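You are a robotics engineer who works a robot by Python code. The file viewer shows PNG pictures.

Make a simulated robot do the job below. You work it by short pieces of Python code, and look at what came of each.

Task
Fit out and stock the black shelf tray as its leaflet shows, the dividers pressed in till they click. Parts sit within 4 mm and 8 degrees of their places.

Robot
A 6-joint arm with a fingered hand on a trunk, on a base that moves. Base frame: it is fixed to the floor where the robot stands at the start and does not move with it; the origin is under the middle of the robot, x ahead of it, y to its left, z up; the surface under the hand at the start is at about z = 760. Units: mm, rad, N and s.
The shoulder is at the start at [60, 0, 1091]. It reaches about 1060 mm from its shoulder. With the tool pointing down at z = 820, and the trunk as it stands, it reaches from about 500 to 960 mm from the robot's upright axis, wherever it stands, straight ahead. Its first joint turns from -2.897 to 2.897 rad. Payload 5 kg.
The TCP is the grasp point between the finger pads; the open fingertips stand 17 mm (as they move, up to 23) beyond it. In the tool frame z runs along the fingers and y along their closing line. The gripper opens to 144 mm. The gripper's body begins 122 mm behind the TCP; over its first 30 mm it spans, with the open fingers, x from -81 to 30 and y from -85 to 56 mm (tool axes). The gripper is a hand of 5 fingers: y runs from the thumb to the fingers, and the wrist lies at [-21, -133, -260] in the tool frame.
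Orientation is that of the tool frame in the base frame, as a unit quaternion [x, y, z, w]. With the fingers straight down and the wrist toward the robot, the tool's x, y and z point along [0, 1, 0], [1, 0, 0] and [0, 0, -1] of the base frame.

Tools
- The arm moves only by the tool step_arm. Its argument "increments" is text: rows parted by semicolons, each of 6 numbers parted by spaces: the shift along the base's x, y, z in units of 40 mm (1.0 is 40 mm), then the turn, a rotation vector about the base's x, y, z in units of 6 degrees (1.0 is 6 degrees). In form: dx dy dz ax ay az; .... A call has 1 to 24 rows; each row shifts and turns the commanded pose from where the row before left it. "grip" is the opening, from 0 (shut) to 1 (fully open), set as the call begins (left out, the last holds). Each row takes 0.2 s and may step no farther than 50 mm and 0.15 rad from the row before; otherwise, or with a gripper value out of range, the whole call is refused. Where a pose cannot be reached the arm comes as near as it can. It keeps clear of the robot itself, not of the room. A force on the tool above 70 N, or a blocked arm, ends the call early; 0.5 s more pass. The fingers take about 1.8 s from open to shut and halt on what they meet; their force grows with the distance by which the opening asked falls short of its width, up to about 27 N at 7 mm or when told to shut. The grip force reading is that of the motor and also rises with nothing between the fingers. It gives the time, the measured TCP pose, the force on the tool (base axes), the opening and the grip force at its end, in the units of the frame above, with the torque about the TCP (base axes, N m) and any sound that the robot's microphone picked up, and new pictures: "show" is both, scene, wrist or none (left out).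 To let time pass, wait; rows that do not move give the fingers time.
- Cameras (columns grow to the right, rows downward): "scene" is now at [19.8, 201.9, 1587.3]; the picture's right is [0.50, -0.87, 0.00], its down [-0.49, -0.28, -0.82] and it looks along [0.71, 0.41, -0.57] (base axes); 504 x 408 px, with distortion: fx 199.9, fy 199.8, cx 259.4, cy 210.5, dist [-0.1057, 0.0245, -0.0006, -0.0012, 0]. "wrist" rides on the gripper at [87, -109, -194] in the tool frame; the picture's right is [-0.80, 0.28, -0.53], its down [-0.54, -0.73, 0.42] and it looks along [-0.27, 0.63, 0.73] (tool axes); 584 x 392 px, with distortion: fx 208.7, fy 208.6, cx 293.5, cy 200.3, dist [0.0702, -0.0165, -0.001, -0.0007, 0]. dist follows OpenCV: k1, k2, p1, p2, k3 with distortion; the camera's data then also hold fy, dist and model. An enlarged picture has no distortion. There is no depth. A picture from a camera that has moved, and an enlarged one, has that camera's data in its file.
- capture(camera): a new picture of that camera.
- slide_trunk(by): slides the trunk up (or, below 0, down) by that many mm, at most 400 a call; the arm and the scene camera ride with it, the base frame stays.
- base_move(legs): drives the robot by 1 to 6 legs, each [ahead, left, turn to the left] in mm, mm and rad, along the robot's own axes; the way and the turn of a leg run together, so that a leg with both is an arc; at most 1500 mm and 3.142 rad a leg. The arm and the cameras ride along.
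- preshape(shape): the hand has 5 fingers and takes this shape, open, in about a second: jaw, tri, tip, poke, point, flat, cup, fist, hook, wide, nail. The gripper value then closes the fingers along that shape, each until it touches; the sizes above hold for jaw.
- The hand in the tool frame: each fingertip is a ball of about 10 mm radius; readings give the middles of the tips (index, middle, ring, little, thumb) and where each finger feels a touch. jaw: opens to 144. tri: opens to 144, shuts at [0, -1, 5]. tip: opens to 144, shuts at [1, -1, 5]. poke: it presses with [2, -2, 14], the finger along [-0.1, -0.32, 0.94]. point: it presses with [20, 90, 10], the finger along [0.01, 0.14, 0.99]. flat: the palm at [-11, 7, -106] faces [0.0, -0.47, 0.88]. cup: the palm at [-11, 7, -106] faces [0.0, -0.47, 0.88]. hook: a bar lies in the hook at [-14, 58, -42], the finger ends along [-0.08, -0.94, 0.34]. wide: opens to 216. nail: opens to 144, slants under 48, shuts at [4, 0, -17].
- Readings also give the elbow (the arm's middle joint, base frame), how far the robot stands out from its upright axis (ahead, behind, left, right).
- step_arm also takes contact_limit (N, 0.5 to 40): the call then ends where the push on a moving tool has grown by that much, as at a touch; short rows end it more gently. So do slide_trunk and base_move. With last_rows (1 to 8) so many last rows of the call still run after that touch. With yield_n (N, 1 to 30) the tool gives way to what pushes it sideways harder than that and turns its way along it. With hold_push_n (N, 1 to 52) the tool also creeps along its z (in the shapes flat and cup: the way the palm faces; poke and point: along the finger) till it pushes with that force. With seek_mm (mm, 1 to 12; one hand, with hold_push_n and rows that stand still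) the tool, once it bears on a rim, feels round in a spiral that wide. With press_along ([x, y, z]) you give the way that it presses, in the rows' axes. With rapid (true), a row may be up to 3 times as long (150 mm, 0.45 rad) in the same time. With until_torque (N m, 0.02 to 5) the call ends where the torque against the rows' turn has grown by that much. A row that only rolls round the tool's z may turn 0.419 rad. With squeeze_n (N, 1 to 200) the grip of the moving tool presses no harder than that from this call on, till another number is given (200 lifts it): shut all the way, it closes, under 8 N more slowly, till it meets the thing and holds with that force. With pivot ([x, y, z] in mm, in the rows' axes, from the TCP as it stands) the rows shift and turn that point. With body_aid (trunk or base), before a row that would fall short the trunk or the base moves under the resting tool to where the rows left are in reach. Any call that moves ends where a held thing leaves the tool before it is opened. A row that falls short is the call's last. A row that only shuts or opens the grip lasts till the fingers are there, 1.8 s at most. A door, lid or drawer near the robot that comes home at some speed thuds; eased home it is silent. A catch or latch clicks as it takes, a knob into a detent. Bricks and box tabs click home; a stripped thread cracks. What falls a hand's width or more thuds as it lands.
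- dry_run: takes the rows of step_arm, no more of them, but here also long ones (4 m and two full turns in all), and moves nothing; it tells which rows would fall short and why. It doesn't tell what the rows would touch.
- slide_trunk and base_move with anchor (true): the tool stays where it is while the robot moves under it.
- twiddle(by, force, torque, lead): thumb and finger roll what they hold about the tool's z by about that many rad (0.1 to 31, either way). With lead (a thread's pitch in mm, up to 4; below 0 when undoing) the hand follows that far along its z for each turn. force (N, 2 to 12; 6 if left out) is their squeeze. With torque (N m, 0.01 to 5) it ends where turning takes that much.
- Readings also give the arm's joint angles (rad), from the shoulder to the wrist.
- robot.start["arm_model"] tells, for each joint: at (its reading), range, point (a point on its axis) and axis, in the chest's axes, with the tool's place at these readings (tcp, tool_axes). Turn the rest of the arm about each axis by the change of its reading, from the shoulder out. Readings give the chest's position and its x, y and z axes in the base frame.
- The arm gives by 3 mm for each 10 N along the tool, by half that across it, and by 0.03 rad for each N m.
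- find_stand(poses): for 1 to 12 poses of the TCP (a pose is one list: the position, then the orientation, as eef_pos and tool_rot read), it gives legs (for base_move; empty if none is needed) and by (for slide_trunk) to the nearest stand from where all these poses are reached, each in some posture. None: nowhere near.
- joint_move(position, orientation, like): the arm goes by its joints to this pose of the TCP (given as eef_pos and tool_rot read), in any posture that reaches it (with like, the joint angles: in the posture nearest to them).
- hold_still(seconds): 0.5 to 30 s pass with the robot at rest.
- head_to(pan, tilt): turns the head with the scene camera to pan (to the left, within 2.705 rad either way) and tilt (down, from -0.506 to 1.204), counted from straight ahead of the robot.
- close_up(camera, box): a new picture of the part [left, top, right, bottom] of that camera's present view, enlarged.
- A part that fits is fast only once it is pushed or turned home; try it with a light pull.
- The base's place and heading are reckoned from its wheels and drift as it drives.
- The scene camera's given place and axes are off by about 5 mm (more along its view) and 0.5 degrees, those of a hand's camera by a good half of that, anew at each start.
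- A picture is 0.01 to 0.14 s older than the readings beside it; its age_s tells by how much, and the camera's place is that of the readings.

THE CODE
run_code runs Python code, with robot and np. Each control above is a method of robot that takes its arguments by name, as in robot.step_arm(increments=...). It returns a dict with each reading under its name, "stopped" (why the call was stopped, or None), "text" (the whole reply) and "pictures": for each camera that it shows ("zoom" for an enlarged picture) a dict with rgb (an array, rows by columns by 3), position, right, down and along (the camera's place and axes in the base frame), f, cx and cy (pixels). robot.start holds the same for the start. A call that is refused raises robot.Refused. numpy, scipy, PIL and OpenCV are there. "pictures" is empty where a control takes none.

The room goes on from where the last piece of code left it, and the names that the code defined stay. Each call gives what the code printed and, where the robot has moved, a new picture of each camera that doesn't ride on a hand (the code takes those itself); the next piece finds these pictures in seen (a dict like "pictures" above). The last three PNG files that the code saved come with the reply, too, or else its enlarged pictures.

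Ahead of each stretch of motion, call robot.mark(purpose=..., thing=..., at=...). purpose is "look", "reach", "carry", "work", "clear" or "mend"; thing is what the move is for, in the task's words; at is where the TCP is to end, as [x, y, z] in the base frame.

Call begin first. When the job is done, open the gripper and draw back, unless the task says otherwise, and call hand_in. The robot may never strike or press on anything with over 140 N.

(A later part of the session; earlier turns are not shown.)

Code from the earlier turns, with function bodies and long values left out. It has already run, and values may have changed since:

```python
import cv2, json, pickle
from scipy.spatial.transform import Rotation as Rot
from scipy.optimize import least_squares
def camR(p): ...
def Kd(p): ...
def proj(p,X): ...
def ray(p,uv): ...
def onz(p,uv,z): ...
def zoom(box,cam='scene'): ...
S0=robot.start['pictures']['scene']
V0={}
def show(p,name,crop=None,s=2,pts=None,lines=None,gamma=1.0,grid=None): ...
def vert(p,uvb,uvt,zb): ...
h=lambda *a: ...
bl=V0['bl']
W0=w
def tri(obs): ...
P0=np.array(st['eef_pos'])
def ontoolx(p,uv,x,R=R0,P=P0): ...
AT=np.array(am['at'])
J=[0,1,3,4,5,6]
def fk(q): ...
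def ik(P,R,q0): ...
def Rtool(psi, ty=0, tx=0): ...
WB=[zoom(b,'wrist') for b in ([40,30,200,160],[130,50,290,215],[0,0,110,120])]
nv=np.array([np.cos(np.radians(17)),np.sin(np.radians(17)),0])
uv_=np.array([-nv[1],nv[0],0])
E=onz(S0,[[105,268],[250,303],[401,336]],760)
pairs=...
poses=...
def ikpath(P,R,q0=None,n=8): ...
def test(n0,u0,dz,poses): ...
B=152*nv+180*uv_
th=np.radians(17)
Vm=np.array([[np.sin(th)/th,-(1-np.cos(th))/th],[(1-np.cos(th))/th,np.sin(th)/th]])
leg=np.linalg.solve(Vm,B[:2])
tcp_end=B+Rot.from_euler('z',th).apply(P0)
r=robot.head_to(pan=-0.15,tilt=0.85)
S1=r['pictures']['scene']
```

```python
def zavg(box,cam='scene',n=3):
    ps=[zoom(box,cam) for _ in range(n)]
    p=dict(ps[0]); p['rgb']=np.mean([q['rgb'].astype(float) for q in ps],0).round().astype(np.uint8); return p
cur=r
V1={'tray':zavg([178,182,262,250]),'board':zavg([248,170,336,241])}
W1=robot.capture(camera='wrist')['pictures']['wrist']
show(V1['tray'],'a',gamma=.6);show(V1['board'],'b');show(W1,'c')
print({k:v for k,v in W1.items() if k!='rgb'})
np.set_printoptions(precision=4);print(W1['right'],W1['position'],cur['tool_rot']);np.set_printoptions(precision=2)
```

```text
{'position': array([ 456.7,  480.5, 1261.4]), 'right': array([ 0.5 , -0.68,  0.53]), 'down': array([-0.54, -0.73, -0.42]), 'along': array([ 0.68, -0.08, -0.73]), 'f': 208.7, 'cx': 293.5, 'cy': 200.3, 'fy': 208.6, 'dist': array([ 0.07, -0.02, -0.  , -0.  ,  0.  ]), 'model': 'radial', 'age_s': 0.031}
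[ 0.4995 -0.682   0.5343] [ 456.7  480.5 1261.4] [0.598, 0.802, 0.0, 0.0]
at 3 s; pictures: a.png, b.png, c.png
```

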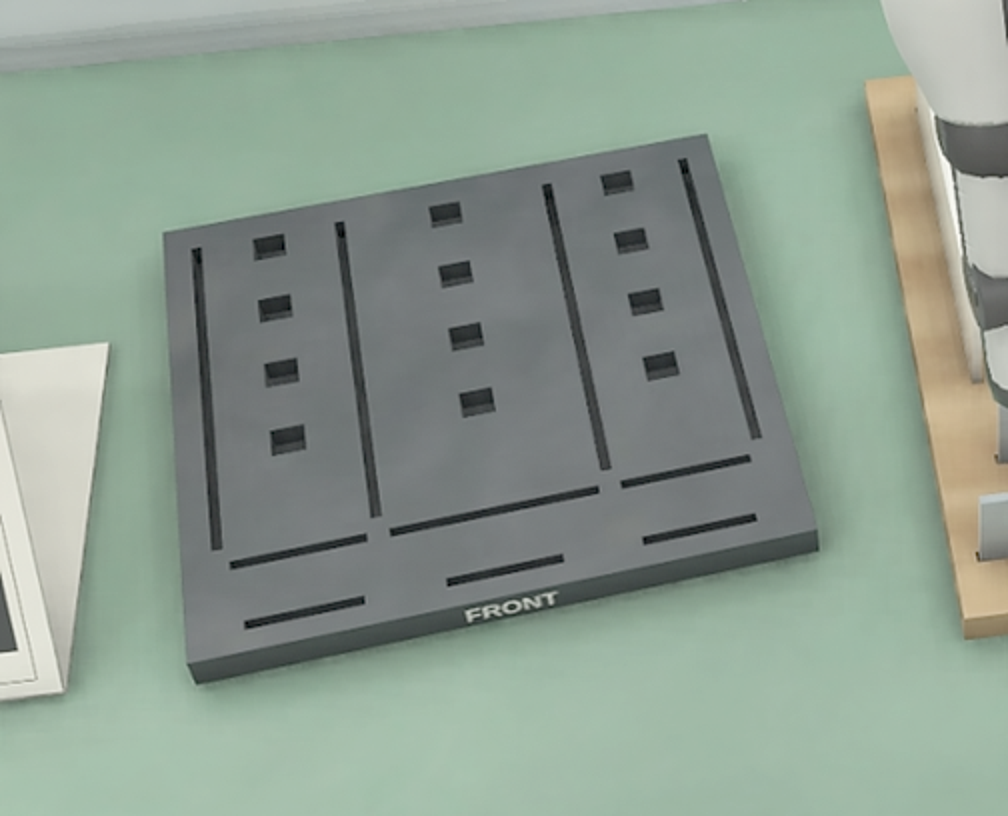

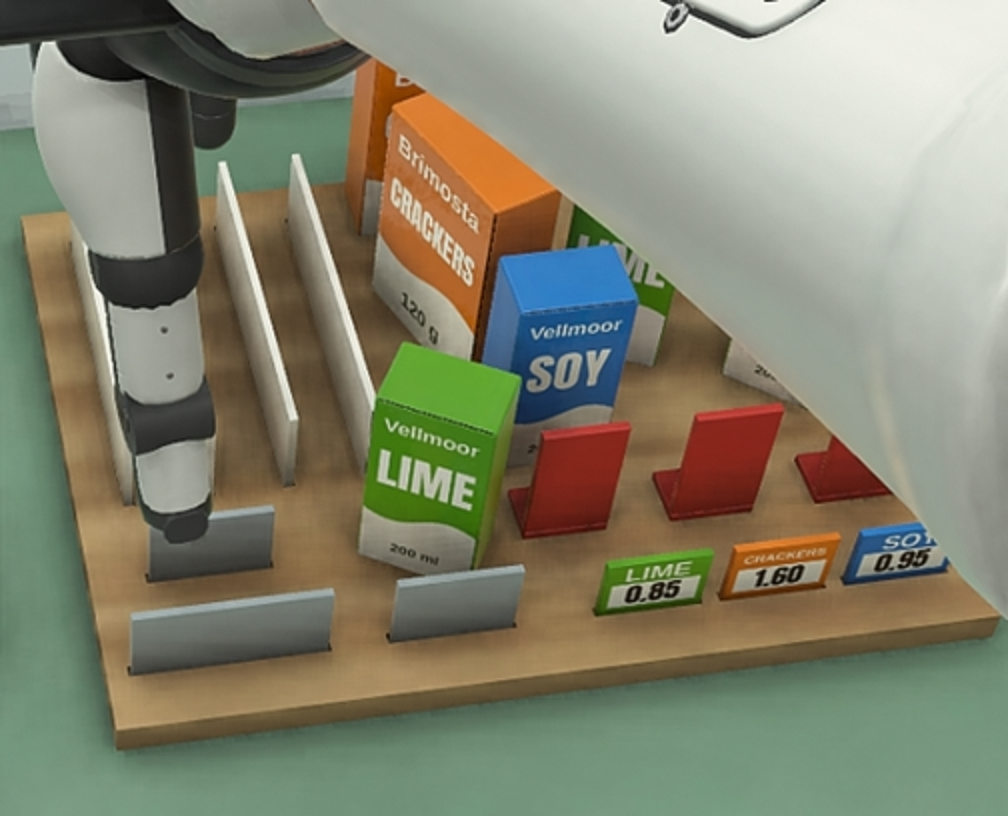

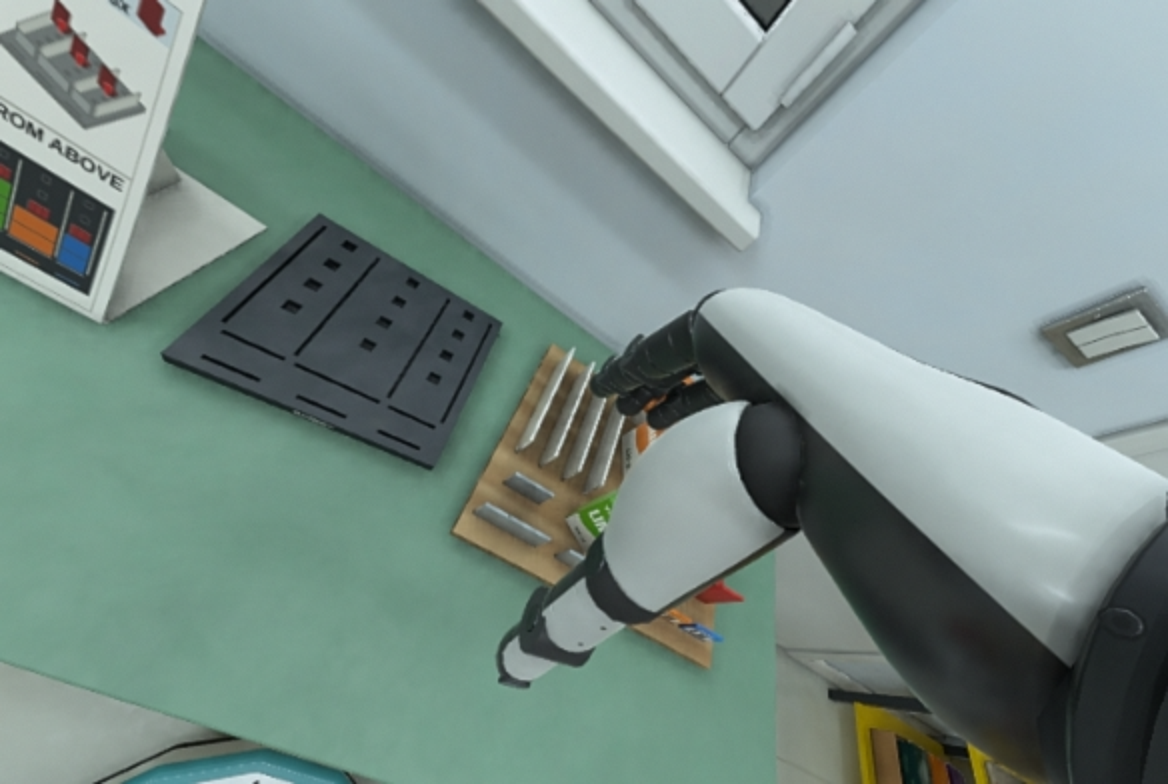

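```python
W1z={'tray':zavg([75,100,262,240],'wrist'),'div':zavg([215,165,345,290],'wrist'),'leaf':zavg([0,0,150,165],'wrist')}
show(W1z['tray'],'a',gamma=.6);show(W1z['div'],'b');show(W1z['leaf'],'c')
print({k:(v['f'],v['rgb'].shape) for k,v in W1z.items()})
```

```text
{'tray': (591.1, (391, 584, 3)), 'div': (659.0, (391, 584, 3)), 'leaf': (525.2, (391, 584, 3))}
at 3 s; pictures: a.png, b.png, c.png
```

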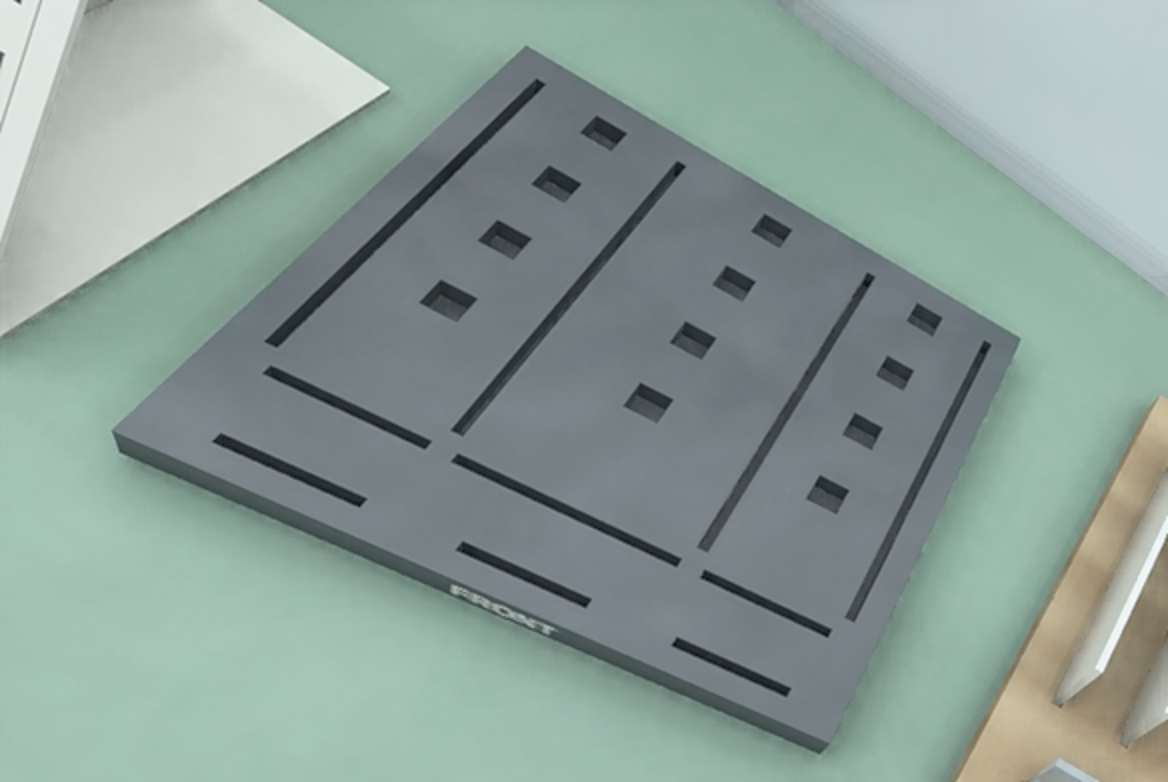

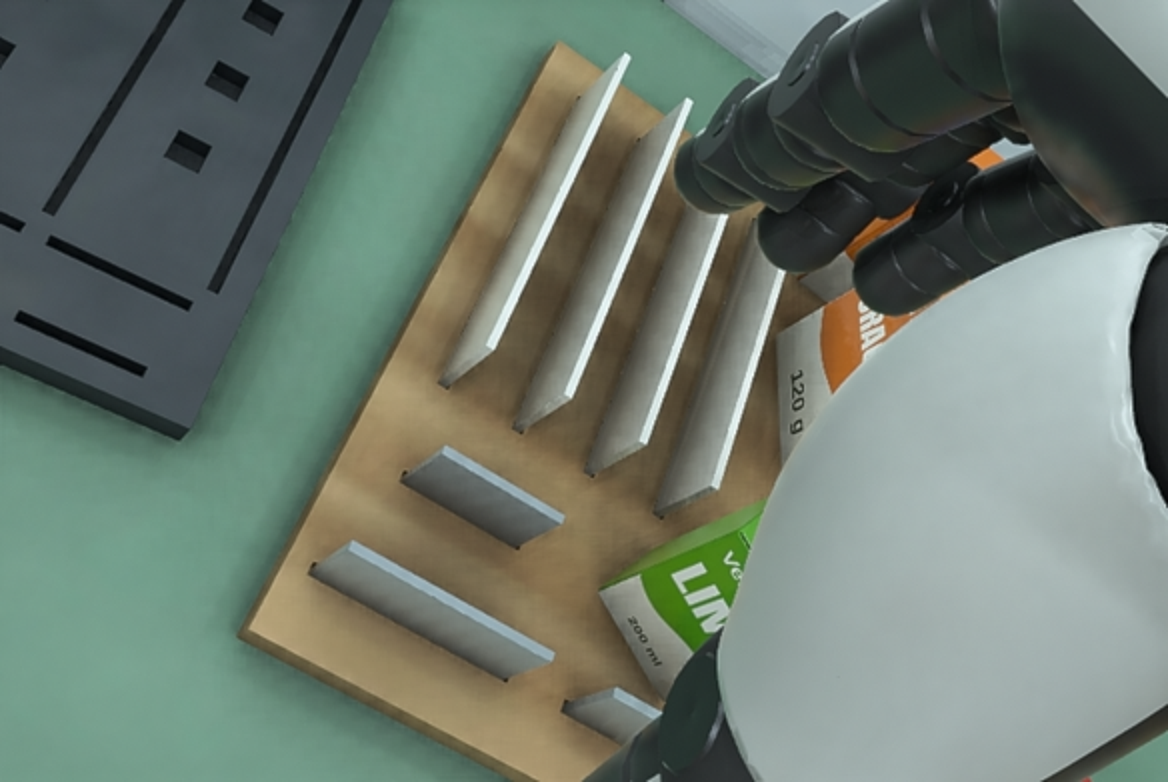

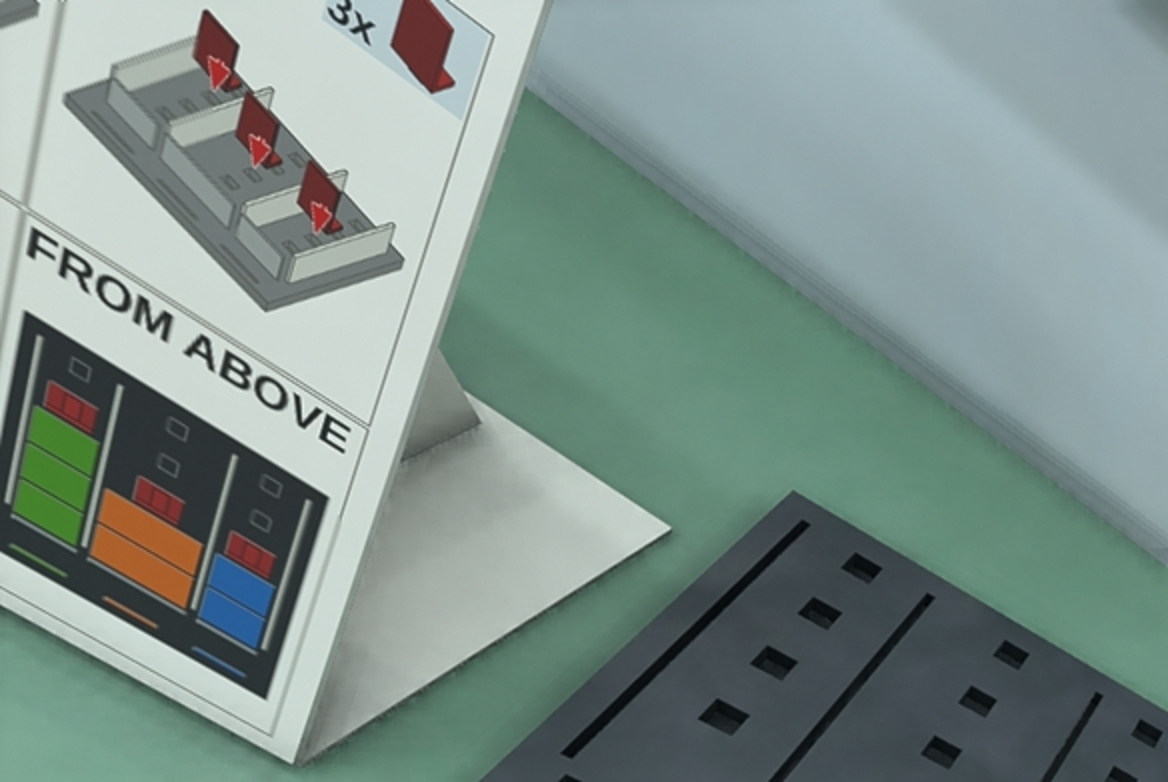

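```python
for p in list(V0.values())+[S0]: p.update(cam='s',stand=0,pose='s0')
for p in WB+[W0]: p.update(cam='w',stand=0,pose='w0')
for p in list(V1.values())+[S1]: p.update(cam='s',stand=1,pose='s1')
for p in list(W1z.values())+[W1]: p.update(cam='w',stand=1,pose='w1')
CAL={'s':np.zeros(6),'w':np.zeros(6),'odo':np.zeros(3)}
def fix(p,cal=None):
    cal=CAL if cal is None else cal
    e=cal[p['cam']]; R=camR(p); pos=np.array(p['position'])+R.T@e[:3]
    R=Rot.from_rotvec(np.radians(e[3:])).as_matrix()@R
    d=cal.get('p_'+str(p.get('pose')))
    if d is not None:
        pos=pos+d[:3]; R=R@Rot.from_rotvec(np.radians(d[3:])).as_matrix().T
    if p.get('stand',1)==0:
        o=cal['odo']; Z=Rot.from_euler('z',o[2],degrees=True).as_matrix()
        pos=Z@pos+[o[0],o[1],0]; R=R@Z.T
    q=dict(p); q.update(position=pos,right=R[0],down=R[1],along=R[2]); return q
OB=[]
def add(p,**k):
    for n,v in k.items(): OB.append((p,n,h(*v)))
add(V0['tray'],FL=(179,635),FR=(751,686),BR=(790,318),BL=(307,283),FRb=(751,708),FLb=(183,658),h00=(335,476),h20=(670,504),h03=(386,316),h23=(695,339))
add(V1['tray'],FL=(188,662),FR=(817,529),BR=(707,134),BL=(163,233),FRb=(818,549),FLb=(197,684),h00=(287,440),h20=(661,365),h03=(269,247),h23=(617,182))
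add(W1z['tray'],FL=(113,432),FR=(825,741),BR=(1021,339),BL=(526,46),FRb=(823,754),FLb=(120,450),h00=(447,301),h20=(827,495),h03=(603,133),h23=(924,319))
add(WB[0],FR=(58,497),BR=(377,61),FRb=(74,530),h23=(185,20))
add(V0['bl'],d1f=(150,401),d1b=(189,158),d2f=(233,413),d2b=(262,168),d3f=(314,427),d3b=(336,178),d4b=(410,188),bFL=(53,672),bBL=(142,186),l1a=(379,417),l1b=(481,478),l1c=(532,432),l1d=(428,372),c1a=(495,155),c1b=(556,275),c1d=(572,150))
add(WB[0],d1f=(474,385),d1b=(688,122),d2f=(605,440),d2b=(791,177),d3f=(728,493),d3b=(888,228),d4b=(980,277),bFL=(189,698),bBL=(644,154),l1a=(760,489),l1b=(878,611),l1c=(969,574),l1d=(858,458),c1a=(1056,248),c1b=(1076,405))
add(V1['board'],d3f=(293,420),d3b=(222,163),d4b=(296,155),bFL=(115,733),bBL=(21,217),l1a=(378,401),l1b=(497,437),l1c=(521,376),l1d=(403,342),c1a=(392,106),c1b=(497,215),c1d=(426,93))
add(W1z['div'],d1f=(490,348),d1b=(626,55),d2f=(568,398),d2b=(689,100),d3f=(644,443),d4f=(715,488),bBL=(558,42))
names=sorted({n for _,n,_ in OB if sum(m==n for _,m,_ in OB)>1})
X0=np.array([tri([(p,u) for p,m,u in OB if m==n])[0] for n in names])
def unpack(x): return {'s':x[:6],'w':x[6:12],'odo':x[12:15]},x[15:].reshape(-1,3)
def res(x):
    cal,X=unpack(x); F={}; out=[]
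    for p,n,u in OB:
        if n in names:
            if id(p) not in F: F[id(p)]=fix(p,cal)
            out.append((proj(F[id(p)],X[names.index(n)])[0]-u)/0.6)
    return np.r_[np.concatenate(out),x[:6]/[4,4,7,.4,.4,.4],x[6:12]/[2,2,3.5,.25,.25,.25],x[12:15]/[5,5,.5]]
s=least_squares(res,np.r_[np.zeros(15),X0.ravel()],loss='soft_l1')
CAL,X=unpack(s.x);print(CAL,np.sqrt(np.mean(s.fun**2)))
C=np.linalg.inv(s.jac.T@s.jac);sd=np.sqrt(np.diag(C))
for i,n in enumerate(names):print(n,X[i],sd[15+3*i:18+3*i])
PTS=dict(zip(names,X))
```

```text
{'s': array([ 5.07, -4.28, -7.96, -0.44, -0.02, -0.11]), 'w': array([-0.9 ,  1.27,  0.33, -0.19, -0.2 ,  0.2 ]), 'odo': array([-2.72, -4.21, -0.22])} 1.0640656684559393
BL [796.15 851.97 766.08] [6.41 4.84 6.17]
BR [898.11 606.88 768.03] [6.39 3.56 5.31]
FL [560.54 750.54 767.26] [4.17 3.39 5.41]
FLb [561.34 751.9  750.35] [4.21 3.39 5.51]
FR [664.6  508.58 765.35] [4.77 2.78 5.16]
FRb [664.25 507.61 751.65] [4.8  2.76 5.23]
bBL [948.42 535.59 766.56] [6.69 3.6  5.34]
bFL [628.42 439.05 763.44] [4.6  2.67 5.27]
c1a [920.03 346.4  885.75] [6.49 3.54 4.92]
c1b [846.24 295.04 888.99] [6.07 3.41 4.94]
c1d [1047.27  328.39  802.83] [9.82 4.02 9.48]
d1b [931.67 504.58 811.72] [6.45 3.5  5.06]
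d1f [756.62 451.1  811.  ] [5.27 2.95 4.9 ]
d2b [942.23 467.18 812.38] [6.52 3.53 5.07]
d2f [766.76 413.67 812.6 ] [5.34 3.01 4.92]
d3b [951.87 429.56 813.85] [6.73 3.6  5.24]
d3f [778.62 377.11 811.95] [5.41 3.06 4.91]
d4b [962.93 392.53 814.09] [6.87 3.66 5.34]
h00 [679.12 748.87 768.12] [5.13 3.75 5.67]
h03 [793.21 797.57 767.14] [6.37 4.49 6.2 ]
h20 [744.42 594.84 768.12] [5.59 3.19 5.75]
h23 [858.63 643.44 767.15] [6.16 3.52 5.3 ]
l1a [738.61 340.63 872.79] [5.22 3.04 4.83]
l1b [722.94 289.66 874.66] [5.23 3.08 4.98]
l1c [758.92 280.24 875.11] [5.43 3.18 4.94]
l1d [775.25 331.49 872.66] [5.45 3.15 4.81]
at 3 s; pictures: none, as the robot has not moved
```

```python
ZT=767.
c=(PTS['FL']+PTS['FR']+PTS['BL']+PTS['BR'])/4; e=PTS['BL']+PTS['BR']-PTS['FL']-PTS['FR']; tht=np.arctan2(e[1],e[0]); print(c,np.degrees(tht))
def loc(P,c,th):
    P=np.atleast_2d(P)[:,:2]-c[:2]; return np.c_[P@[np.cos(th),np.sin(th)],P@[-np.sin(th),np.cos(th)]]
F=fix(W1z['tray'])
for n,pts in dict(corn=[(113,432),(825,741),(1021,339),(526,46)],s1=[(264,342),(277,348),(545,84),(535,78)],s2=[(451,430),(462,436),(686,166),(676,161)],s3=[(697,547),(708,552),(875,277),(866,272)],s4=[(845,617),(854,621),(992,345),(984,341)],p1=[(262,373),(425,449),(433,441),(271,365)],p2=[(451,461),(676,568),(682,559),(458,453)],p3=[(700,577),(827,637),(832,629),(705,570)],t1=[(211,441),(359,507),(368,498),(221,433)],t2=[(455,549),(585,607),(592,598),(462,541)],t3=[(671,645),(787,697),(792,689),(677,637)],h00=[(418,303),(457,321),(477,297),(439,279)],h10=[(622,405),(657,422),(673,398),(639,382)],h03=[(580,133),(611,151),(628,131),(597,114)]).items():
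    print(n,loc(onz(F,[h(*q) for q in pts],ZT),c,tht).ravel())
F=fix(V0['bl']);G=fix(V0['br']);thb=np.radians(17);o=np.zeros(3)
ZB=765
print('board',loc(onz(F,[h(53,672),h(142,186)],ZB),o,thb),loc(onz(G,[h(812,756)],ZB),o,thb))
for n,f,a,b in [('plL',F,((288,659),(296,598)),((87,624),(92,565))),('plS',F,((487,694),(500,632)),((354,671),(364,610))),('plS2',F,((260,563),(267,503)),((137,543),(142,484))),('red1',G,((401,538),(430,429)),((315,525),(337,416))),('red2',G,((565,565),(600,460)),((474,551),(503,444))),('red3',G,((732,595),(774,489)),((637,580),(675,472))),('tag1',G,((477,638),(493,582)),((364,621),(375,566))),('tag2',G,((620,663),(637,607)),((503,645),(517,591))),('tag3',G,((764,689),(786,631)),((644,670),(661,615)))]:
    A=vert(f,h(*a[0]),h(*a[1]),ZB);B_=vert(f,h(*b[0]),h(*b[1]),ZB);print(n,loc([A[0],B_[0]],o,thb).ravel(),round(A[1][2],1),round(B_[1][2],1))
CART={}
for n,f,pts,z in [('lime1',F,[(379,417),(481,478),(532,432),(428,372)],873),('soy1',F,[(553,374),(685,393),(681,337),(555,320)],873),('lime2',F,[(663,276),(770,322),(808,284),(698,234)],873),('soy2',F,[(851,233),(945,210),(898,165),(804,185)],873),('cr1',F,[(495,155),(556,275),(636,267),(572,150)],887),('cr2',F,[(493,110),(678,130),(674,85),(498,63)],887),('lime3',G,[(630,276),(736,333),(781,292),(679,234)],873)]:
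    P=onz(f,[h(*q) for q in pts],z); e=P[1]-P[0]+P[2]-P[3]
    CART[n]=(P.mean(0),np.degrees(np.arctan2(e[0],-e[1])))
    print(n,P.mean(0),np.linalg.norm(np.roll(P,-1,0)-P,axis=1),CART[n][1])
print(loc([PTS[k] for k in('d1f','d1b','d2f','d2b','d3f','d3b','d4b')],o,thb))
```

```text
[729.85 679.49 766.68] 23.061619797506648
corn [-128.13  131.5  -128.11 -129.86  127.63 -132.79  127.99  132.43]
s1 [-72.07 119.39 -72.01 114.96 113.13 115.58 113.23 120.24]
s2 [-71.8   52.22 -72.11  47.86 113.28  47.86 112.8   52.62]
s3 [-71.92 -47.6  -71.83 -52.35 112.83 -52.4  112.68 -47.43]
s4 [ -71.83 -114.76  -71.71 -118.99  112.98 -120.31  112.56 -115.65]
p1 [-84.04 112.53 -84.05  54.88 -79.49  54.55 -79.49 112.33]
p2 [-84.01  45.24 -84.9  -44.93 -79.98 -45.07 -79.59  45.12]
p3 [ -83.99  -54.75  -84.34 -111.71  -79.84 -112.08  -80.07  -55.02]
t1 [-116.67  108.55 -116.84   59.13 -112.15   58.81 -112.35  108.11]
t2 [-116.67   25.12 -116.84  -24.11 -112.19  -24.42 -112.55   24.9 ]
t3 [-116.82  -58.62 -117.09 -108.13 -112.94 -108.47 -112.63  -59.03]
h00 [-26.14  91.16 -25.42  76.35 -10.46  76.83 -11.14  91.64]
h10 [-25.74   7.99 -25.43  -7.16 -10.56  -6.9  -11.25   7.94]
h03 [ 97.48  90.99  97.39  76.39 113.93  76.75 113.32  91.31]
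board [[ 727.89  235.36]
 [1065.62  235.2 ]] [[ 725.55 -170.41]]
plL [757.24 134.8  757.15 224.28] 805.3 804.3
plS [757.13  48.91 756.99 106.01] 805.7 805.3
plS2 [809.13 150.91 808.75 207.82] 805.0 804.6
red1 [805.16  -8.63 804.29  29.81] 837.7 837.2
red2 [805.51 -80.52 804.75 -40.8 ] 834.9 835.7
red3 [ 804.42 -151.7   803.85 -111.29] 835.2 836.4
tag1 [756.1  -38.4  754.58   9.74] 802.5 801.5
tag2 [756.11 -98.06 754.78 -49.23] 801.8 800.7
tag3 [ 755.69 -156.77  754.62 -107.75] 803.2 801.0
lime1 [749.63 311.25 873.  ] [50.2  38.03 51.61 38.02] -14.561349510031409
soy1 [825.82 260.51 873.  ] [55.86 35.76 54.86 35.39] 17.7045637220791
lime2 [902.68 226.48 873.  ] [49.92 35.98 53.07 38.47] -9.826592488033556
soy2 [994.5  179.87 873.  ] [53.63 35.1  53.58 36.56] 46.6516958555782
cr1 [894.73 305.89 887.  ] [85.91 38.22 84.32 38.52] -55.28705726335857
cr2 [986.06 319.86 887.  ] [88.82 37.19 86.63 40.37] 18.160546787457434
lime3 [885.41 138.39 873.  ] [49.07 39.39 49.17 42.55] -18.442012871085662
[[ 855.45  210.18]
 [1038.49  210.13]
 [ 854.2   171.42]
 [1037.65  171.29]
 [ 854.86  132.98]
 [1035.87  132.49]
 [1035.62   93.85]]
at 3 s; pictures: none, as the robot has not moved
```

```python
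from scipy.ndimage import map_coordinates, gaussian_filter
PAR={};PRI={}
def par(n,v,s): PAR[n]=float(v);PRI[n]=(float(v),s)
for k,sg in (('s',[4,4,7,.4,.4,.4]),('w',[2,2,3.5,.25,.25,.25]),('odo',[5,5,.5])):
    for i,s_ in enumerate(sg): par(f'{k}{i}',0,s_); PAR[f'{k}{i}']=CAL[k][i]
for n,v,s_ in [('tx',c[0],50),('ty',c[1],50),('tz',767,30),('tth',23.06,5),('tD',128,5),('tW',131.5,5),('tT',16,3),('sa0',-72,3),('sa1',113,3),('sb1',50,2),('sb2',117.3,2),('sw',4.6,1),('pa',-82,2),('pw',4.6,1),('pl1',45.1,2),('pl2',28.6,2),('lb',83.6,2),('ga',-114.6,2),('gw',4.4,1),('gl',24.7,2),('ha',-18.2,2),('hs',41.2,1),('hsm',41.2,1),('ham',-18.2,2),('hw',7.5,1),('hd',7.5,1),
  ('bn',896.5,50),('bu',32.5,50),('bth',17.1,3),('bD',169,5),('bW',203,5),('bT',13,3),
  ('dn',49.5,5),('du',177.7,5),('ds',38.7,2),('dL',92,3),('dt',2,.5),('dH',47,4),('pt',2,.5),('pH',40,4),('pL1',44.7,2),('pL2',28.4,2),
  ('rw',20,2),('rt',2,1),('rH',71,4),('gt',2,.5),('gH',37,3),('gL',24.4,2),('cw',26.5,3),('cd',19,2),('cH',108,8),('kw',43.5,3),('kd',19.3,2),('kH',122,8)]: par(n,v,s_)
for n,(a,b) in dict(plL=(759.2,179.5),plS=(759,77.5),plS2=(811,179.4),red1=(806.8,10.6),red2=(807,-60.6),red3=(806.2,-131.5),tag1=(757.3,-14.3),tag2=(757.4,-73.6),tag3=(757.2,-132.3)).items():
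    par(n+'a',a-896.5,5);par(n+'b',b-32.5,5)
for n,(X_,t) in CART.items(): par(n+'x',X_[0],20);par(n+'y',X_[1],20);par(n+'t',t,10)
for i in range(4): par(f'd{i+1}lean',0,1.5)
def Rz(d):
    a=np.radians(d);return np.array([[np.cos(a),-np.sin(a),0],[np.sin(a),np.cos(a),0],[0,0,1.]])
def Rx(d):
    a=np.radians(d);return np.array([[1,0,0],[0,np.cos(a),-np.sin(a)],[0,np.sin(a),np.cos(a)]])
def trayf(P=None):
    P=PAR if P is None else P
    return np.array([P['tx'],P['ty'],P['tz']]),Rz(P['tth'])
def boardf(P=None):
    P=PAR if P is None else P
    return P['bn']*nv+P['bu']*uv_+[0,0,P['tz']-P['tT']+P['bT']],Rz(P['bth'])
def model(P):
    M={}; o,R=trayf(P)
    def box(n,o,R,c,hd,kind,Rl=None): M[n]=(o+R@np.array(c,float),R if Rl is None else R@Rl,np.array(hd,float),kind)
    box('tray',o,R,[0,0,-P['tT']/2],[P['tD'],P['tW'],P['tT']/2],'slab')
    for i,b in enumerate([P['sb2'],P['sb1'],-P['sb1'],-P['sb2']]): box(f'slot{i+1}',o,R,[(P['sa0']+P['sa1'])/2,b,0],[(P['sa1']-P['sa0'])/2,P['sw']/2,0],'hole')
    for i,b in enumerate([P['lb'],0,-P['lb']]):
        box(f'pslot{i+1}',o,R,[P['pa'],b,0],[P['pw']/2,P['pl1'] if i==1 else P['pl2'],0],'hole')
        box(f'gslot{i+1}',o,R,[P['ga'],b,0],[P['gw']/2,P['gl'],0],'hole')
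        for j in range(4): box(f'hole{i+1}{j+1}',o,R,[P['ham']+j*P['hsm'] if i==1 else P['ha']+j*P['hs'],b,0],[P['hd'],P['hw'],0],'hole')
    o,R=boardf(P)
    box('board',o,R,[0,0,-P['bT']/2],[P['bD'],P['bW'],P['bT']/2],'slab')
    for i in range(4):
        L=Rx(P[f'd{i+1}lean']); box(f'div{i+1}',o,R,np.array([P['dn'],P['du']-i*P['ds'],-8])+L@[0,0,P['dH']/2+8],[P['dL'],P['dt'],P['dH']/2],'plate',L)
    for n in('plL','plS','plS2'): box(n,o,R,[P[n+'a'],P[n+'b'],P['pH']/2],[P['pt'],P['pL1'] if n=='plL' else P['pL2'],P['pH']/2],'plate')
    for n in('red1','red2','red3'): box(n,o,R,[P[n+'a'],P[n+'b'],P['rH']/2],[P['rt'],P['rw'],P['rH']/2],'plate')
    for n in('tag1','tag2','tag3'): box(n,o,R,[P[n+'a'],P[n+'b'],P['gH']/2],[P['gt'],P['gL'],P['gH']/2],'plate')
    for n in CART:
        k='k' if n[0]=='c' else 'c'
        M[n]=(np.array([P[n+'x'],P[n+'y'],o[2]+P[k+'H']/2]),Rz(P[n+'t']),np.array([P[k+'d'],P[k+'w'],P[k+'H']/2]),'box')
    return M
# edges: (axis along, s1, s2) on the other two axes
ED=[(ax,s1,s2) for ax in range(3) for s1 in(-1,1) for s2 in(-1,1)]
EA=np.zeros((12,3));EB=np.zeros((12,3))
for k,(ax,s1,s2) in enumerate(ED):
    o_=[i for i in range(3) if i!=ax]; EA[k,o_]=EB[k,o_]=(s1,s2); EA[k,ax]=-1;EB[k,ax]=1
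def bedges(b): return b[0]+(EA*b[2])@b[1].T,b[0]+(EB*b[2])@b[1].T
def vis_edges(b,cp,allb=False):
    l=b[1].T@(cp-b[0]); out=[]
    for k,(ax,s1,s2) in enumerate(ED):
        o_=[i for i in range(3) if i!=ax]
        if b[3]=='hole':
            if ax!=2 and s2==1: out.append(k)
            continue
        if ax!=2 and s2==-1 and b[3] in('plate','slab') and not allb: continue
        if s1*l[o_[0]]>b[2][o_[0]] or s2*l[o_[1]]>b[2][o_[1]]: out.append(k)
    return out
def occl(X,cp,M,skip,marg=1.5):
    m=np.zeros(len(X),bool)
    for n,b in M.items():
        if n==skip or b[3] in('hole','slab'): continue
        o=(cp-b[0])@b[1]; d=(X-cp)@b[1]; hd=b[2]+marg
        with np.errstate(all='ignore'): t1=(-hd-o)/d;t2=(hd-o)/d
        tn=np.minimum(t1,t2).max(1);tf=np.maximum(t1,t2).min(1)
        m|=(tn<tf)&(tn<1)&(tf>0)
    return m
def calof(P):
    cal={k:np.array([P[f'{k}{i}'] for i in range(n)]) for k,n in(('s',6),('w',6),('odo',3))}
    for k in P:
        if k.startswith('p_') and k.endswith('_0'): cal[k[:-2]]=np.array([P[k[:-1]+str(i)] for i in range(6)])
    return cal
def fx(p,P=None): return fix(p,calof(PAR if P is None else P))
def measure_edge(p,F,A,B,rng,M,skip,minc=4,step=5):
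    if 'sm' not in p: p['sm']=[gaussian_filter(255*(p['rgb'][...,i]/255.)**1.0,.6) for i in range(3)]
    cp=F['position']
    if min((A-cp)@F['along'],(B-cp)@F['along'])<20: return None
    ab=proj(F,[A,B]);L=np.linalg.norm(ab[1]-ab[0])
    if L<7 or L>4000: return None
    n=int(min(max(L/step,3),120)); mg=min(2.5/L,.3); t=np.linspace(mg,1-mg,n); X=A+(B-A)*t[:,None]
    U=proj(F,X); H,W=p['rgb'].shape[:2]
    ok=(U[:,0]>rng+2)&(U[:,0]<W-rng-3)&(U[:,1]>rng+2)&(U[:,1]<H-rng-3)&~occl(X,cp,M,skip)
    if 'mask' in p:
        ui=np.clip(U.round().astype(int),0,[W-1,H-1]); ok&=~p['mask'][ui[:,1],ui[:,0]]
    if ok.sum()<3: return None
    T=proj(F,X+(B-A)*1e-3)-U;T/=np.linalg.norm(T,axis=1)[:,None];N=np.c_[-T[:,1],T[:,0]]
    U,T,N=U[ok],T[ok],N[ok]; s=np.arange(-rng-.75,rng+.76,.25)
    pr=0
    for dt in(-1.2,0,1.2):
        G=U[:,None]+N[:,None]*s[None,:,None]+T[:,None]*dt
        pr=pr+np.stack([map_coordinates(c_,[G[...,1],G[...,0]],order=3,prefilter=False) for c_ in p['sm']],-1)/3
    g=np.linalg.norm(pr[:,4:]-pr[:,:-4],axis=-1); s=s[2:-2]
    gw=g*np.exp(-.5*(s/(1.2*rng))**2)
    pk=np.zeros_like(g,bool);pk[:,1:-1]=(g[:,1:-1]>=g[:,:-2])&(g[:,1:-1]>=g[:,2:])
    k=np.argmax(gw*pk,1);i=np.arange(len(k));good=pk[i,k]&(g[i,k]>minc);k=np.clip(k,1,len(s)-2)
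    den=g[i,k-1]-2*g[i,k]+g[i,k+1];off=s[k]+.25*.5*(g[i,k-1]-g[i,k+1])/np.where(abs(den)>1e-9,den,-1)
    if good.sum()<max(3,.5*len(k)): return None
    return (U+N*off[:,None])[good]
def nrm(p,U):
    K,d=Kd(p);n=cv2.undistortPointsIter(np.array(U,float).reshape(-1,1,2),K,d,None,None,(3,50,1e-9)).reshape(-1,2);return np.c_[n,np.ones(len(n))]
def measure(p,rng,only=None,M=None):
    M=model(PAR) if M is None else M
    M={k:v for k,v in M.items() if k not in p.get('gone',())}; F=fx(p); out=[]
    for n,b in M.items():
        if only and not only(n): continue
        if n in p.get('ignore',()): continue
        A,B=bedges(b)
        for k in vis_edges(b,F['position']):
            U=measure_edge(p,F,A[k],B[k],rng,M,n)
            if U is not None: out.append((n,k,U))
    p['meas']=out
    if out:
        p['mr']=nrm(p,np.vstack([m[2] for m in out])); p['mi']=np.concatenate([[i]*len(m[2]) for i,m in enumerate(out)]); p['mw']=np.concatenate([[1/np.sqrt(1+len(m[2])/3)]*len(m[2]) for m in out])
def eres(p,M,cal,E=None):
    F=fix(p,cal);R=np.array([F['right'],F['down'],F['along']])
    E={} if E is None else E
    for n,_,_ in p['meas']:
        if n not in E: E[n]=bedges(M[n])
    A=(np.array([E[n][0][k] for n,k,_ in p['meas']])-F['position'])@R.T;B=(np.array([E[n][1][k] for n,k,_ in p['meas']])-F['position'])@R.T
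    N=np.cross(A,B);N/=np.linalg.norm(N[:,:2],axis=1)[:,None]
    return p['f']*np.sum(N[p['mi']]*p['mr'],1)
EXTRA=[]
def solve(pics,free=None,it=4,sig=.35,mfun=None):
    mfun=model if mfun is None else mfun
    keys=[k for k in PAR if free is None or free(k)]; pics=[p for p in pics if p.get('meas')]
    def rs(P):
        M=mfun(P);cal=calof(P);E={}
        return np.concatenate([eres(p,M,cal,E) for p in pics])
    ex=lambda P:np.concatenate([np.atleast_1d(f(P)) for f in EXTRA]) if EXTRA else np.zeros(0)
    w0=np.concatenate([p['mw']/(sig*p.get('sg',1)) for p in pics]); sg=np.concatenate([np.full(len(p['mw']),p.get('sg',1)) for p in pics])
    Jm=None
    for i in range(it):
        r=rs(PAR);x0=ex(PAR)
        if Jm is None or i==2:
            Jm=np.zeros((len(r),len(keys)));Jx=np.zeros((len(x0),len(keys)))
            for j,k in enumerate(keys):
                P=dict(PAR);P[k]+=1e-3;Jm[:,j]=(rs(P)-r)/1e-3;Jx[:,j]=(ex(P)-x0)/1e-3
        ps=np.array([1/PRI[k][1] for k in keys]);pr=np.array([PAR[k]-PRI[k][0] for k in keys]);d=np.zeros(len(keys))
        for _ in range(6):
            rr=r+Jm@d;w=w0/np.sqrt(1+(rr/(.6*sg))**2)
            Hs=(Jm*w[:,None]).T@(Jm*w[:,None])+np.diag(ps**2)+Jx.T@Jx
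            d=-np.linalg.solve(Hs,(Jm*w[:,None]).T@(r*w)+ps**2*pr+Jx.T@x0)
        for k,v in zip(keys,d):PAR[k]+=v
    global SD; SD=dict(zip(keys,np.sqrt(np.diag(np.linalg.inv(Hs)))))
    M=mfun(PAR);cal=calof(PAR)
    return [round(float(np.median(abs(eres(p,M,cal)))),2) for p in pics]
def overlay(p,name,M=None,s=2,gamma=.8,crop=None,meas=False,allb=False):
    M=model(PAR) if M is None else M
    M={k:v for k,v in M.items() if k not in p.get('gone',())};F=fx(p);L=[]
    for n,b in M.items():
        A,B=bedges(b)
        for k in vis_edges(b,F['position'],allb):
            if min((A[k]-F['position'])@F['along'],(B[k]-F['position'])@F['along'])<20: continue
            X=A[k]+(B[k]-A[k])*np.linspace(0,1,25)[:,None];ok=~occl(X,F['position'],M,n,-.3);U=proj(F,X)
            for i in range(0,24):
                if ok[i] and ok[i+1] and i%2==0 and abs(U[i]).max()<3000:L.append([U[i],U[i+1]])
    show(p,name,s=s,gamma=gamma,lines=L,crop=crop,pts=np.vstack([m[2] for m in p['meas']]) if meas else None)
def setmask(p,polys):
    m=np.zeros(p['rgb'].shape[:2],np.uint8)
    for q in polys: cv2.fillPoly(m,[(np.array(q)/2).astype(np.int32)],1)
    p['mask']=m>0
setmask(V1['tray'],[[(870,0),(1008,0),(1008,430),(950,400),(915,130)]])
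setmask(V1['board'],[[(0,0),(1008,0),(1008,640),(900,520),(560,210),(370,80),(245,100),(240,155),(210,160),(225,520),(190,550),(135,530),(100,330),(25,120)]])
setmask(W1z['div'],[[(665,170),(740,70),(860,0),(1168,0),(1168,782),(570,782),(710,630),(740,500),(800,410),(860,330),(840,280),(750,270),(745,220),(690,220)]])
setmask(WB[1],[[(970,680),(1040,590),(1168,480),(1168,782),(1040,782)]])
PICS=[V0['tray'],V0['bl'],V0['br'],WB[0],WB[1],V1['tray'],V1['board'],W1z['tray'],W1z['div']]
overlay(WB[1],'a');overlay(W1z['div'],'b');overlay(V1['board'],'c')
```

```text
at 3 s; pictures: a.png, b.png, c.png
```

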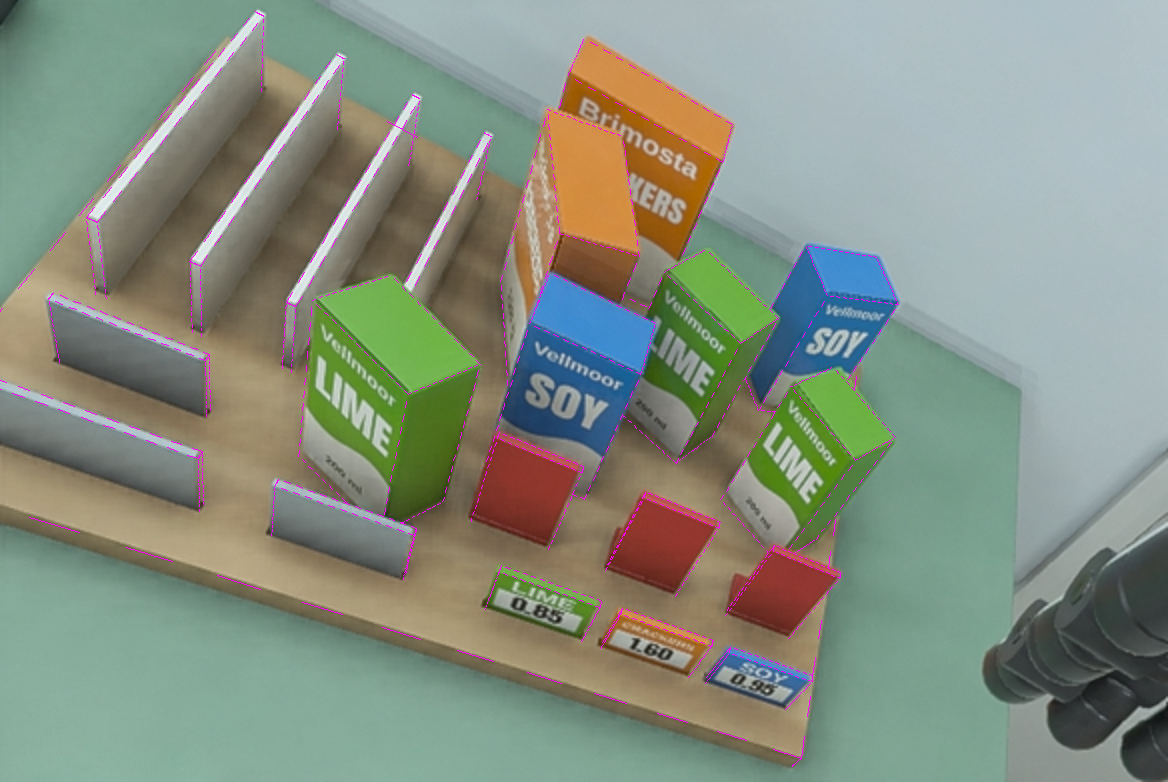

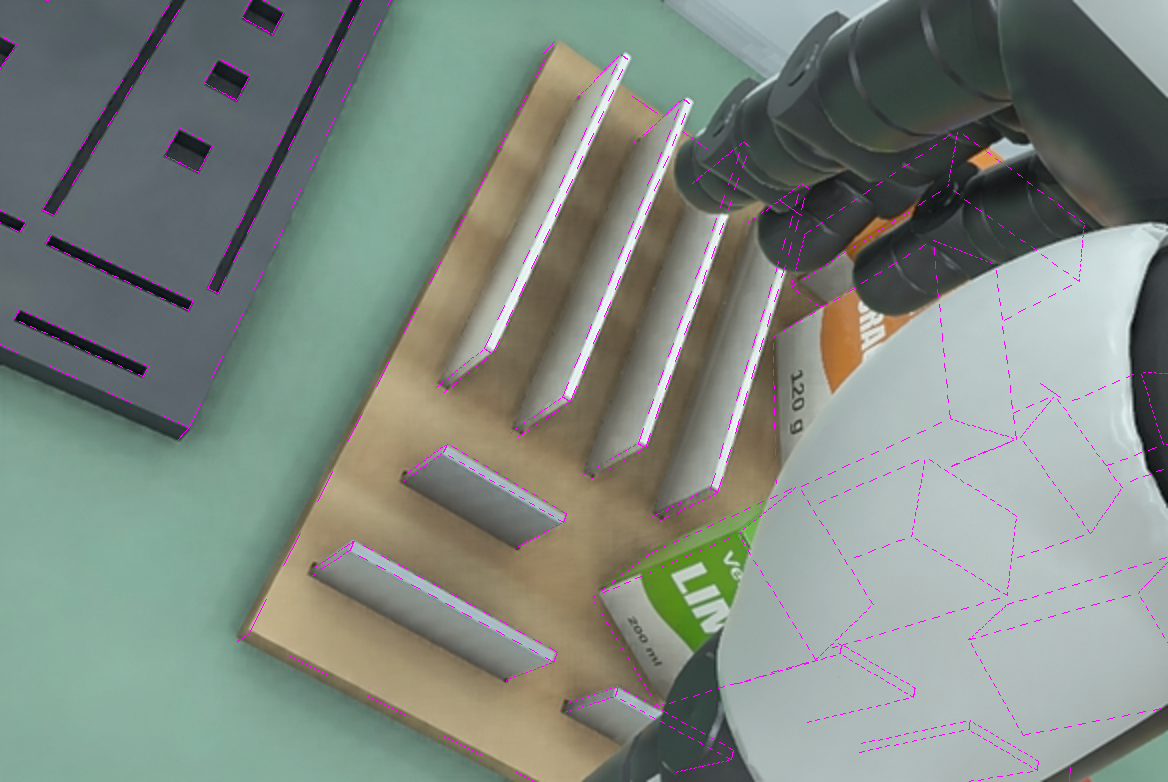

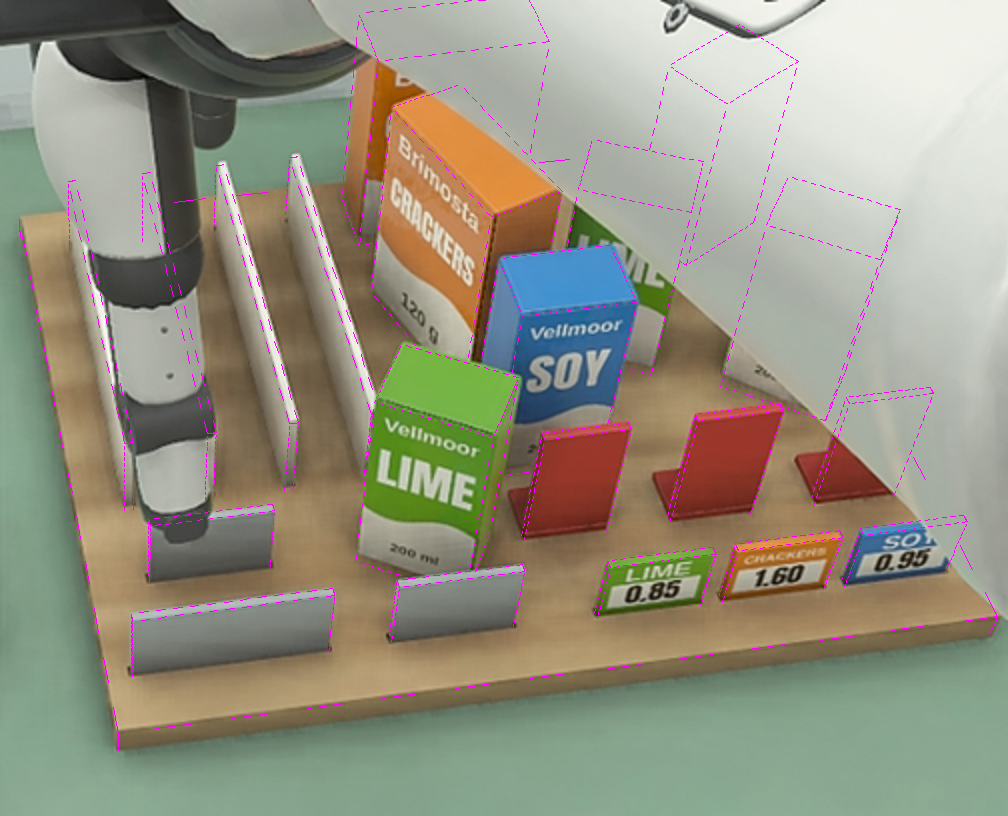

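```python
import time
def posepar(name,sp=.4,sr=.06):
    if f'p_{name}_0' not in PAR:
        for i in range(6): par(f'p_{name}_{i}',0,sp if i<3 else sr)
for n in('s0','w0','s1','w1'): posepar(n)
PAR['bD']+=2.5;PAR['bn']+=2.5
for k in PAR:
    if k=='dn' or (k.endswith('a') and k[:2] in('pl','re','ta')): PAR[k]-=2.5; PRI[k]=(PAR[k],5)
t0=time.time()
for rng in(3,2,1.5):
    for p in PICS: measure(p,rng)
    print(solve(PICS),time.time()-t0)
print({k:(round(PAR[k],2),round(SD[k],2)) for k in PAR if not k.startswith('p_')}.__repr__().replace('np.float64',''))
overlay(WB[1],'a');overlay(V0['bl'],'b');overlay(W1z['tray'],'c',gamma=.6)
```

```text
[0.07, 0.2, 0.21, 0.1, 0.11, 0.07, 0.14, 0.06, 0.08] 7.971924304962158
[0.07, 0.2, 0.2, 0.1, 0.1, 0.07, 0.11, 0.05, 0.09] 14.331718921661377
[0.07, 0.19, 0.21, 0.1, 0.1, 0.07, 0.1, 0.05, 0.09] 21.957982778549194
{'s0': ((3.08), (1.24)), 's1': ((-5.17), (1.67)), 's2': ((-2.9), (1.91)), 's3': ((-0.18), (0.06)), 's4': ((-0.14), (0.12)), 's5': ((-0.14), (0.11)), 'w0': ((-0.71), (1.7)), 'w1': ((-0.14), (1.4)), 'w2': ((3.95), (2.36)), 'w3': ((0.2), (0.1)), 'w4': ((0.05), (0.08)), 'w5': ((0.28), (0.12)), 'odo0': ((-3.94), (0.84)), 'odo1': ((-5.22), (0.95)), 'odo2': ((-0.2), (0.06)), 'tx': ((728.31), (2.74)), 'ty': ((678.37), (2.14)), 'tz': ((762.78), (3.41)), 'tth': ((22.89), (0.15)), 'tD': ((127.18), (0.47)), 'tW': ((132.32), (0.49)), 'tT': ((15.36), (2.12)), 'sa0': ((-71.54), (0.32)), 'sa1': ((112.29), (0.54)), 'sb1': ((49.92), (0.19)), 'sb2': ((117.09), (0.43)), 'sw': ((4.71), (0.07)), 'pa': ((-81.43), (0.31)), 'pw': ((4.6), (0.1)), 'pl1': ((45.1), (2.0)), 'pl2': ((28.6), (2.0)), 'lb': ((83.5), (0.31)), 'ga': ((-114.0), (0.43)), 'gw': ((4.58), (0.1)), 'gl': ((24.7), (2.0)), 'ha': ((-18.37), (0.13)), 'hs': ((40.77), (0.16)), 'hsm': ((40.72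), (0.16)), 'ham': ((-18.28), (0.16)), 'hw': ((7.43), (0.04)), 'hd': ((7.39), (0.05)), 'bn': ((894.18), (2.84)), 'bu': ((31.61), (2.41)), 'bth': ((16.73), (0.15)), 'bD': ((167.78), (0.62)), 'bW': ((203.57), (0.74)), 'bT': ((13.64), (2.12)), 'dn': ((51.25), (0.29)), 'du': ((178.44), (0.66)), 'ds': ((38.89), (0.16)), 'dL': ((91.54), (0.37)), 'dt': ((2.0), (0.02)), 'dH': ((45.43), (0.23)), 'pt': ((2.0), (0.03)), 'pH': ((39.32), (0.24)), 'pL1': ((44.59), (0.17)), 'pL2': ((28.37), (0.11)), 'rw': ((20.14), (0.09)), 'rt': ((2.45), (0.06)), 'rH': ((70.31), (0.47)), 'gt': ((2.0), (0.05)), 'gH': ((34.39), (0.48)), 'gL': ((24.32), (0.1)), 'cw': ((27.09), (0.1)), 'cd': ((18.39), (0.08)), 'cH': ((105.94), (0.41)), 'kw': ((43.58), (0.17)), 'kd': ((19.14), (0.09)), 'kH': ((120.13), (0.48)), 'plLa': ((-137.1), (0.52)), 'plLb': ((147.6), (0.54)), 'plSa': ((-137.04), (0.52)), 'plSb': ((45.72), (0.19)), 'plS2a': ((-86.19), (0.35)), 'plS2b': ((147.61), (0.54)), 'red1a': ((-88.51), (0.47)), 'red1b': ((-20.44), (0.14)), 'red2a': ((-88.59), (0.49)), 'red2b': ((-91.57), (0.37)), 'red3a': ((-88.46), (0.51)), 'red3b': ((-162.83), (0.62)), 'tag1a': ((-137.1), (0.62)), 'tag1b': ((-45.88), (0.23)), 'tag2a': ((-137.12), (0.63)), 'tag2b': ((-104.97), (0.42)), 'tag3a': ((-137.1), (0.63)), 'tag3b': ((-164.15), (0.63)), 'lime1x': ((751.04), (2.67)), 'lime1y': ((310.69), (2.02)), 'lime1t': ((-15.81), (0.21)), 'soy1x': ((826.42), (2.92)), 'soy1y': ((260.17), (2.23)), 'soy1t': ((16.6), (0.24)), 'lime2x': ((904.36), (3.18)), 'lime2y': ((225.52), (2.43)), 'lime2t': ((-11.97), (0.29)), 'soy2x': ((995.22), (3.5)), 'soy2y': ((179.34), (2.68)), 'soy2t': ((46.73), (0.28)), 'cr1x': ((895.47), (3.14)), 'cr1y': ((305.8), (2.34)), 'cr1t': ((-54.22), (0.18)), 'cr2x': ((986.71), (3.45)), 'cr2y': ((318.89), (2.54)), 'cr2t':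 ((15.81), (0.25)), 'lime3x': ((886.67), (3.15)), 'lime3y': ((136.91), (2.51)), 'lime3t': ((-24.25), (0.28)), 'd1lean': ((0.27), (0.15)), 'd2lean': ((-0.02), (0.11)), 'd3lean': ((-0.23), (0.13)), 'd4lean': ((-0.43), (0.18))}
at 3 s; pictures: a.png, b.png, c.png
```

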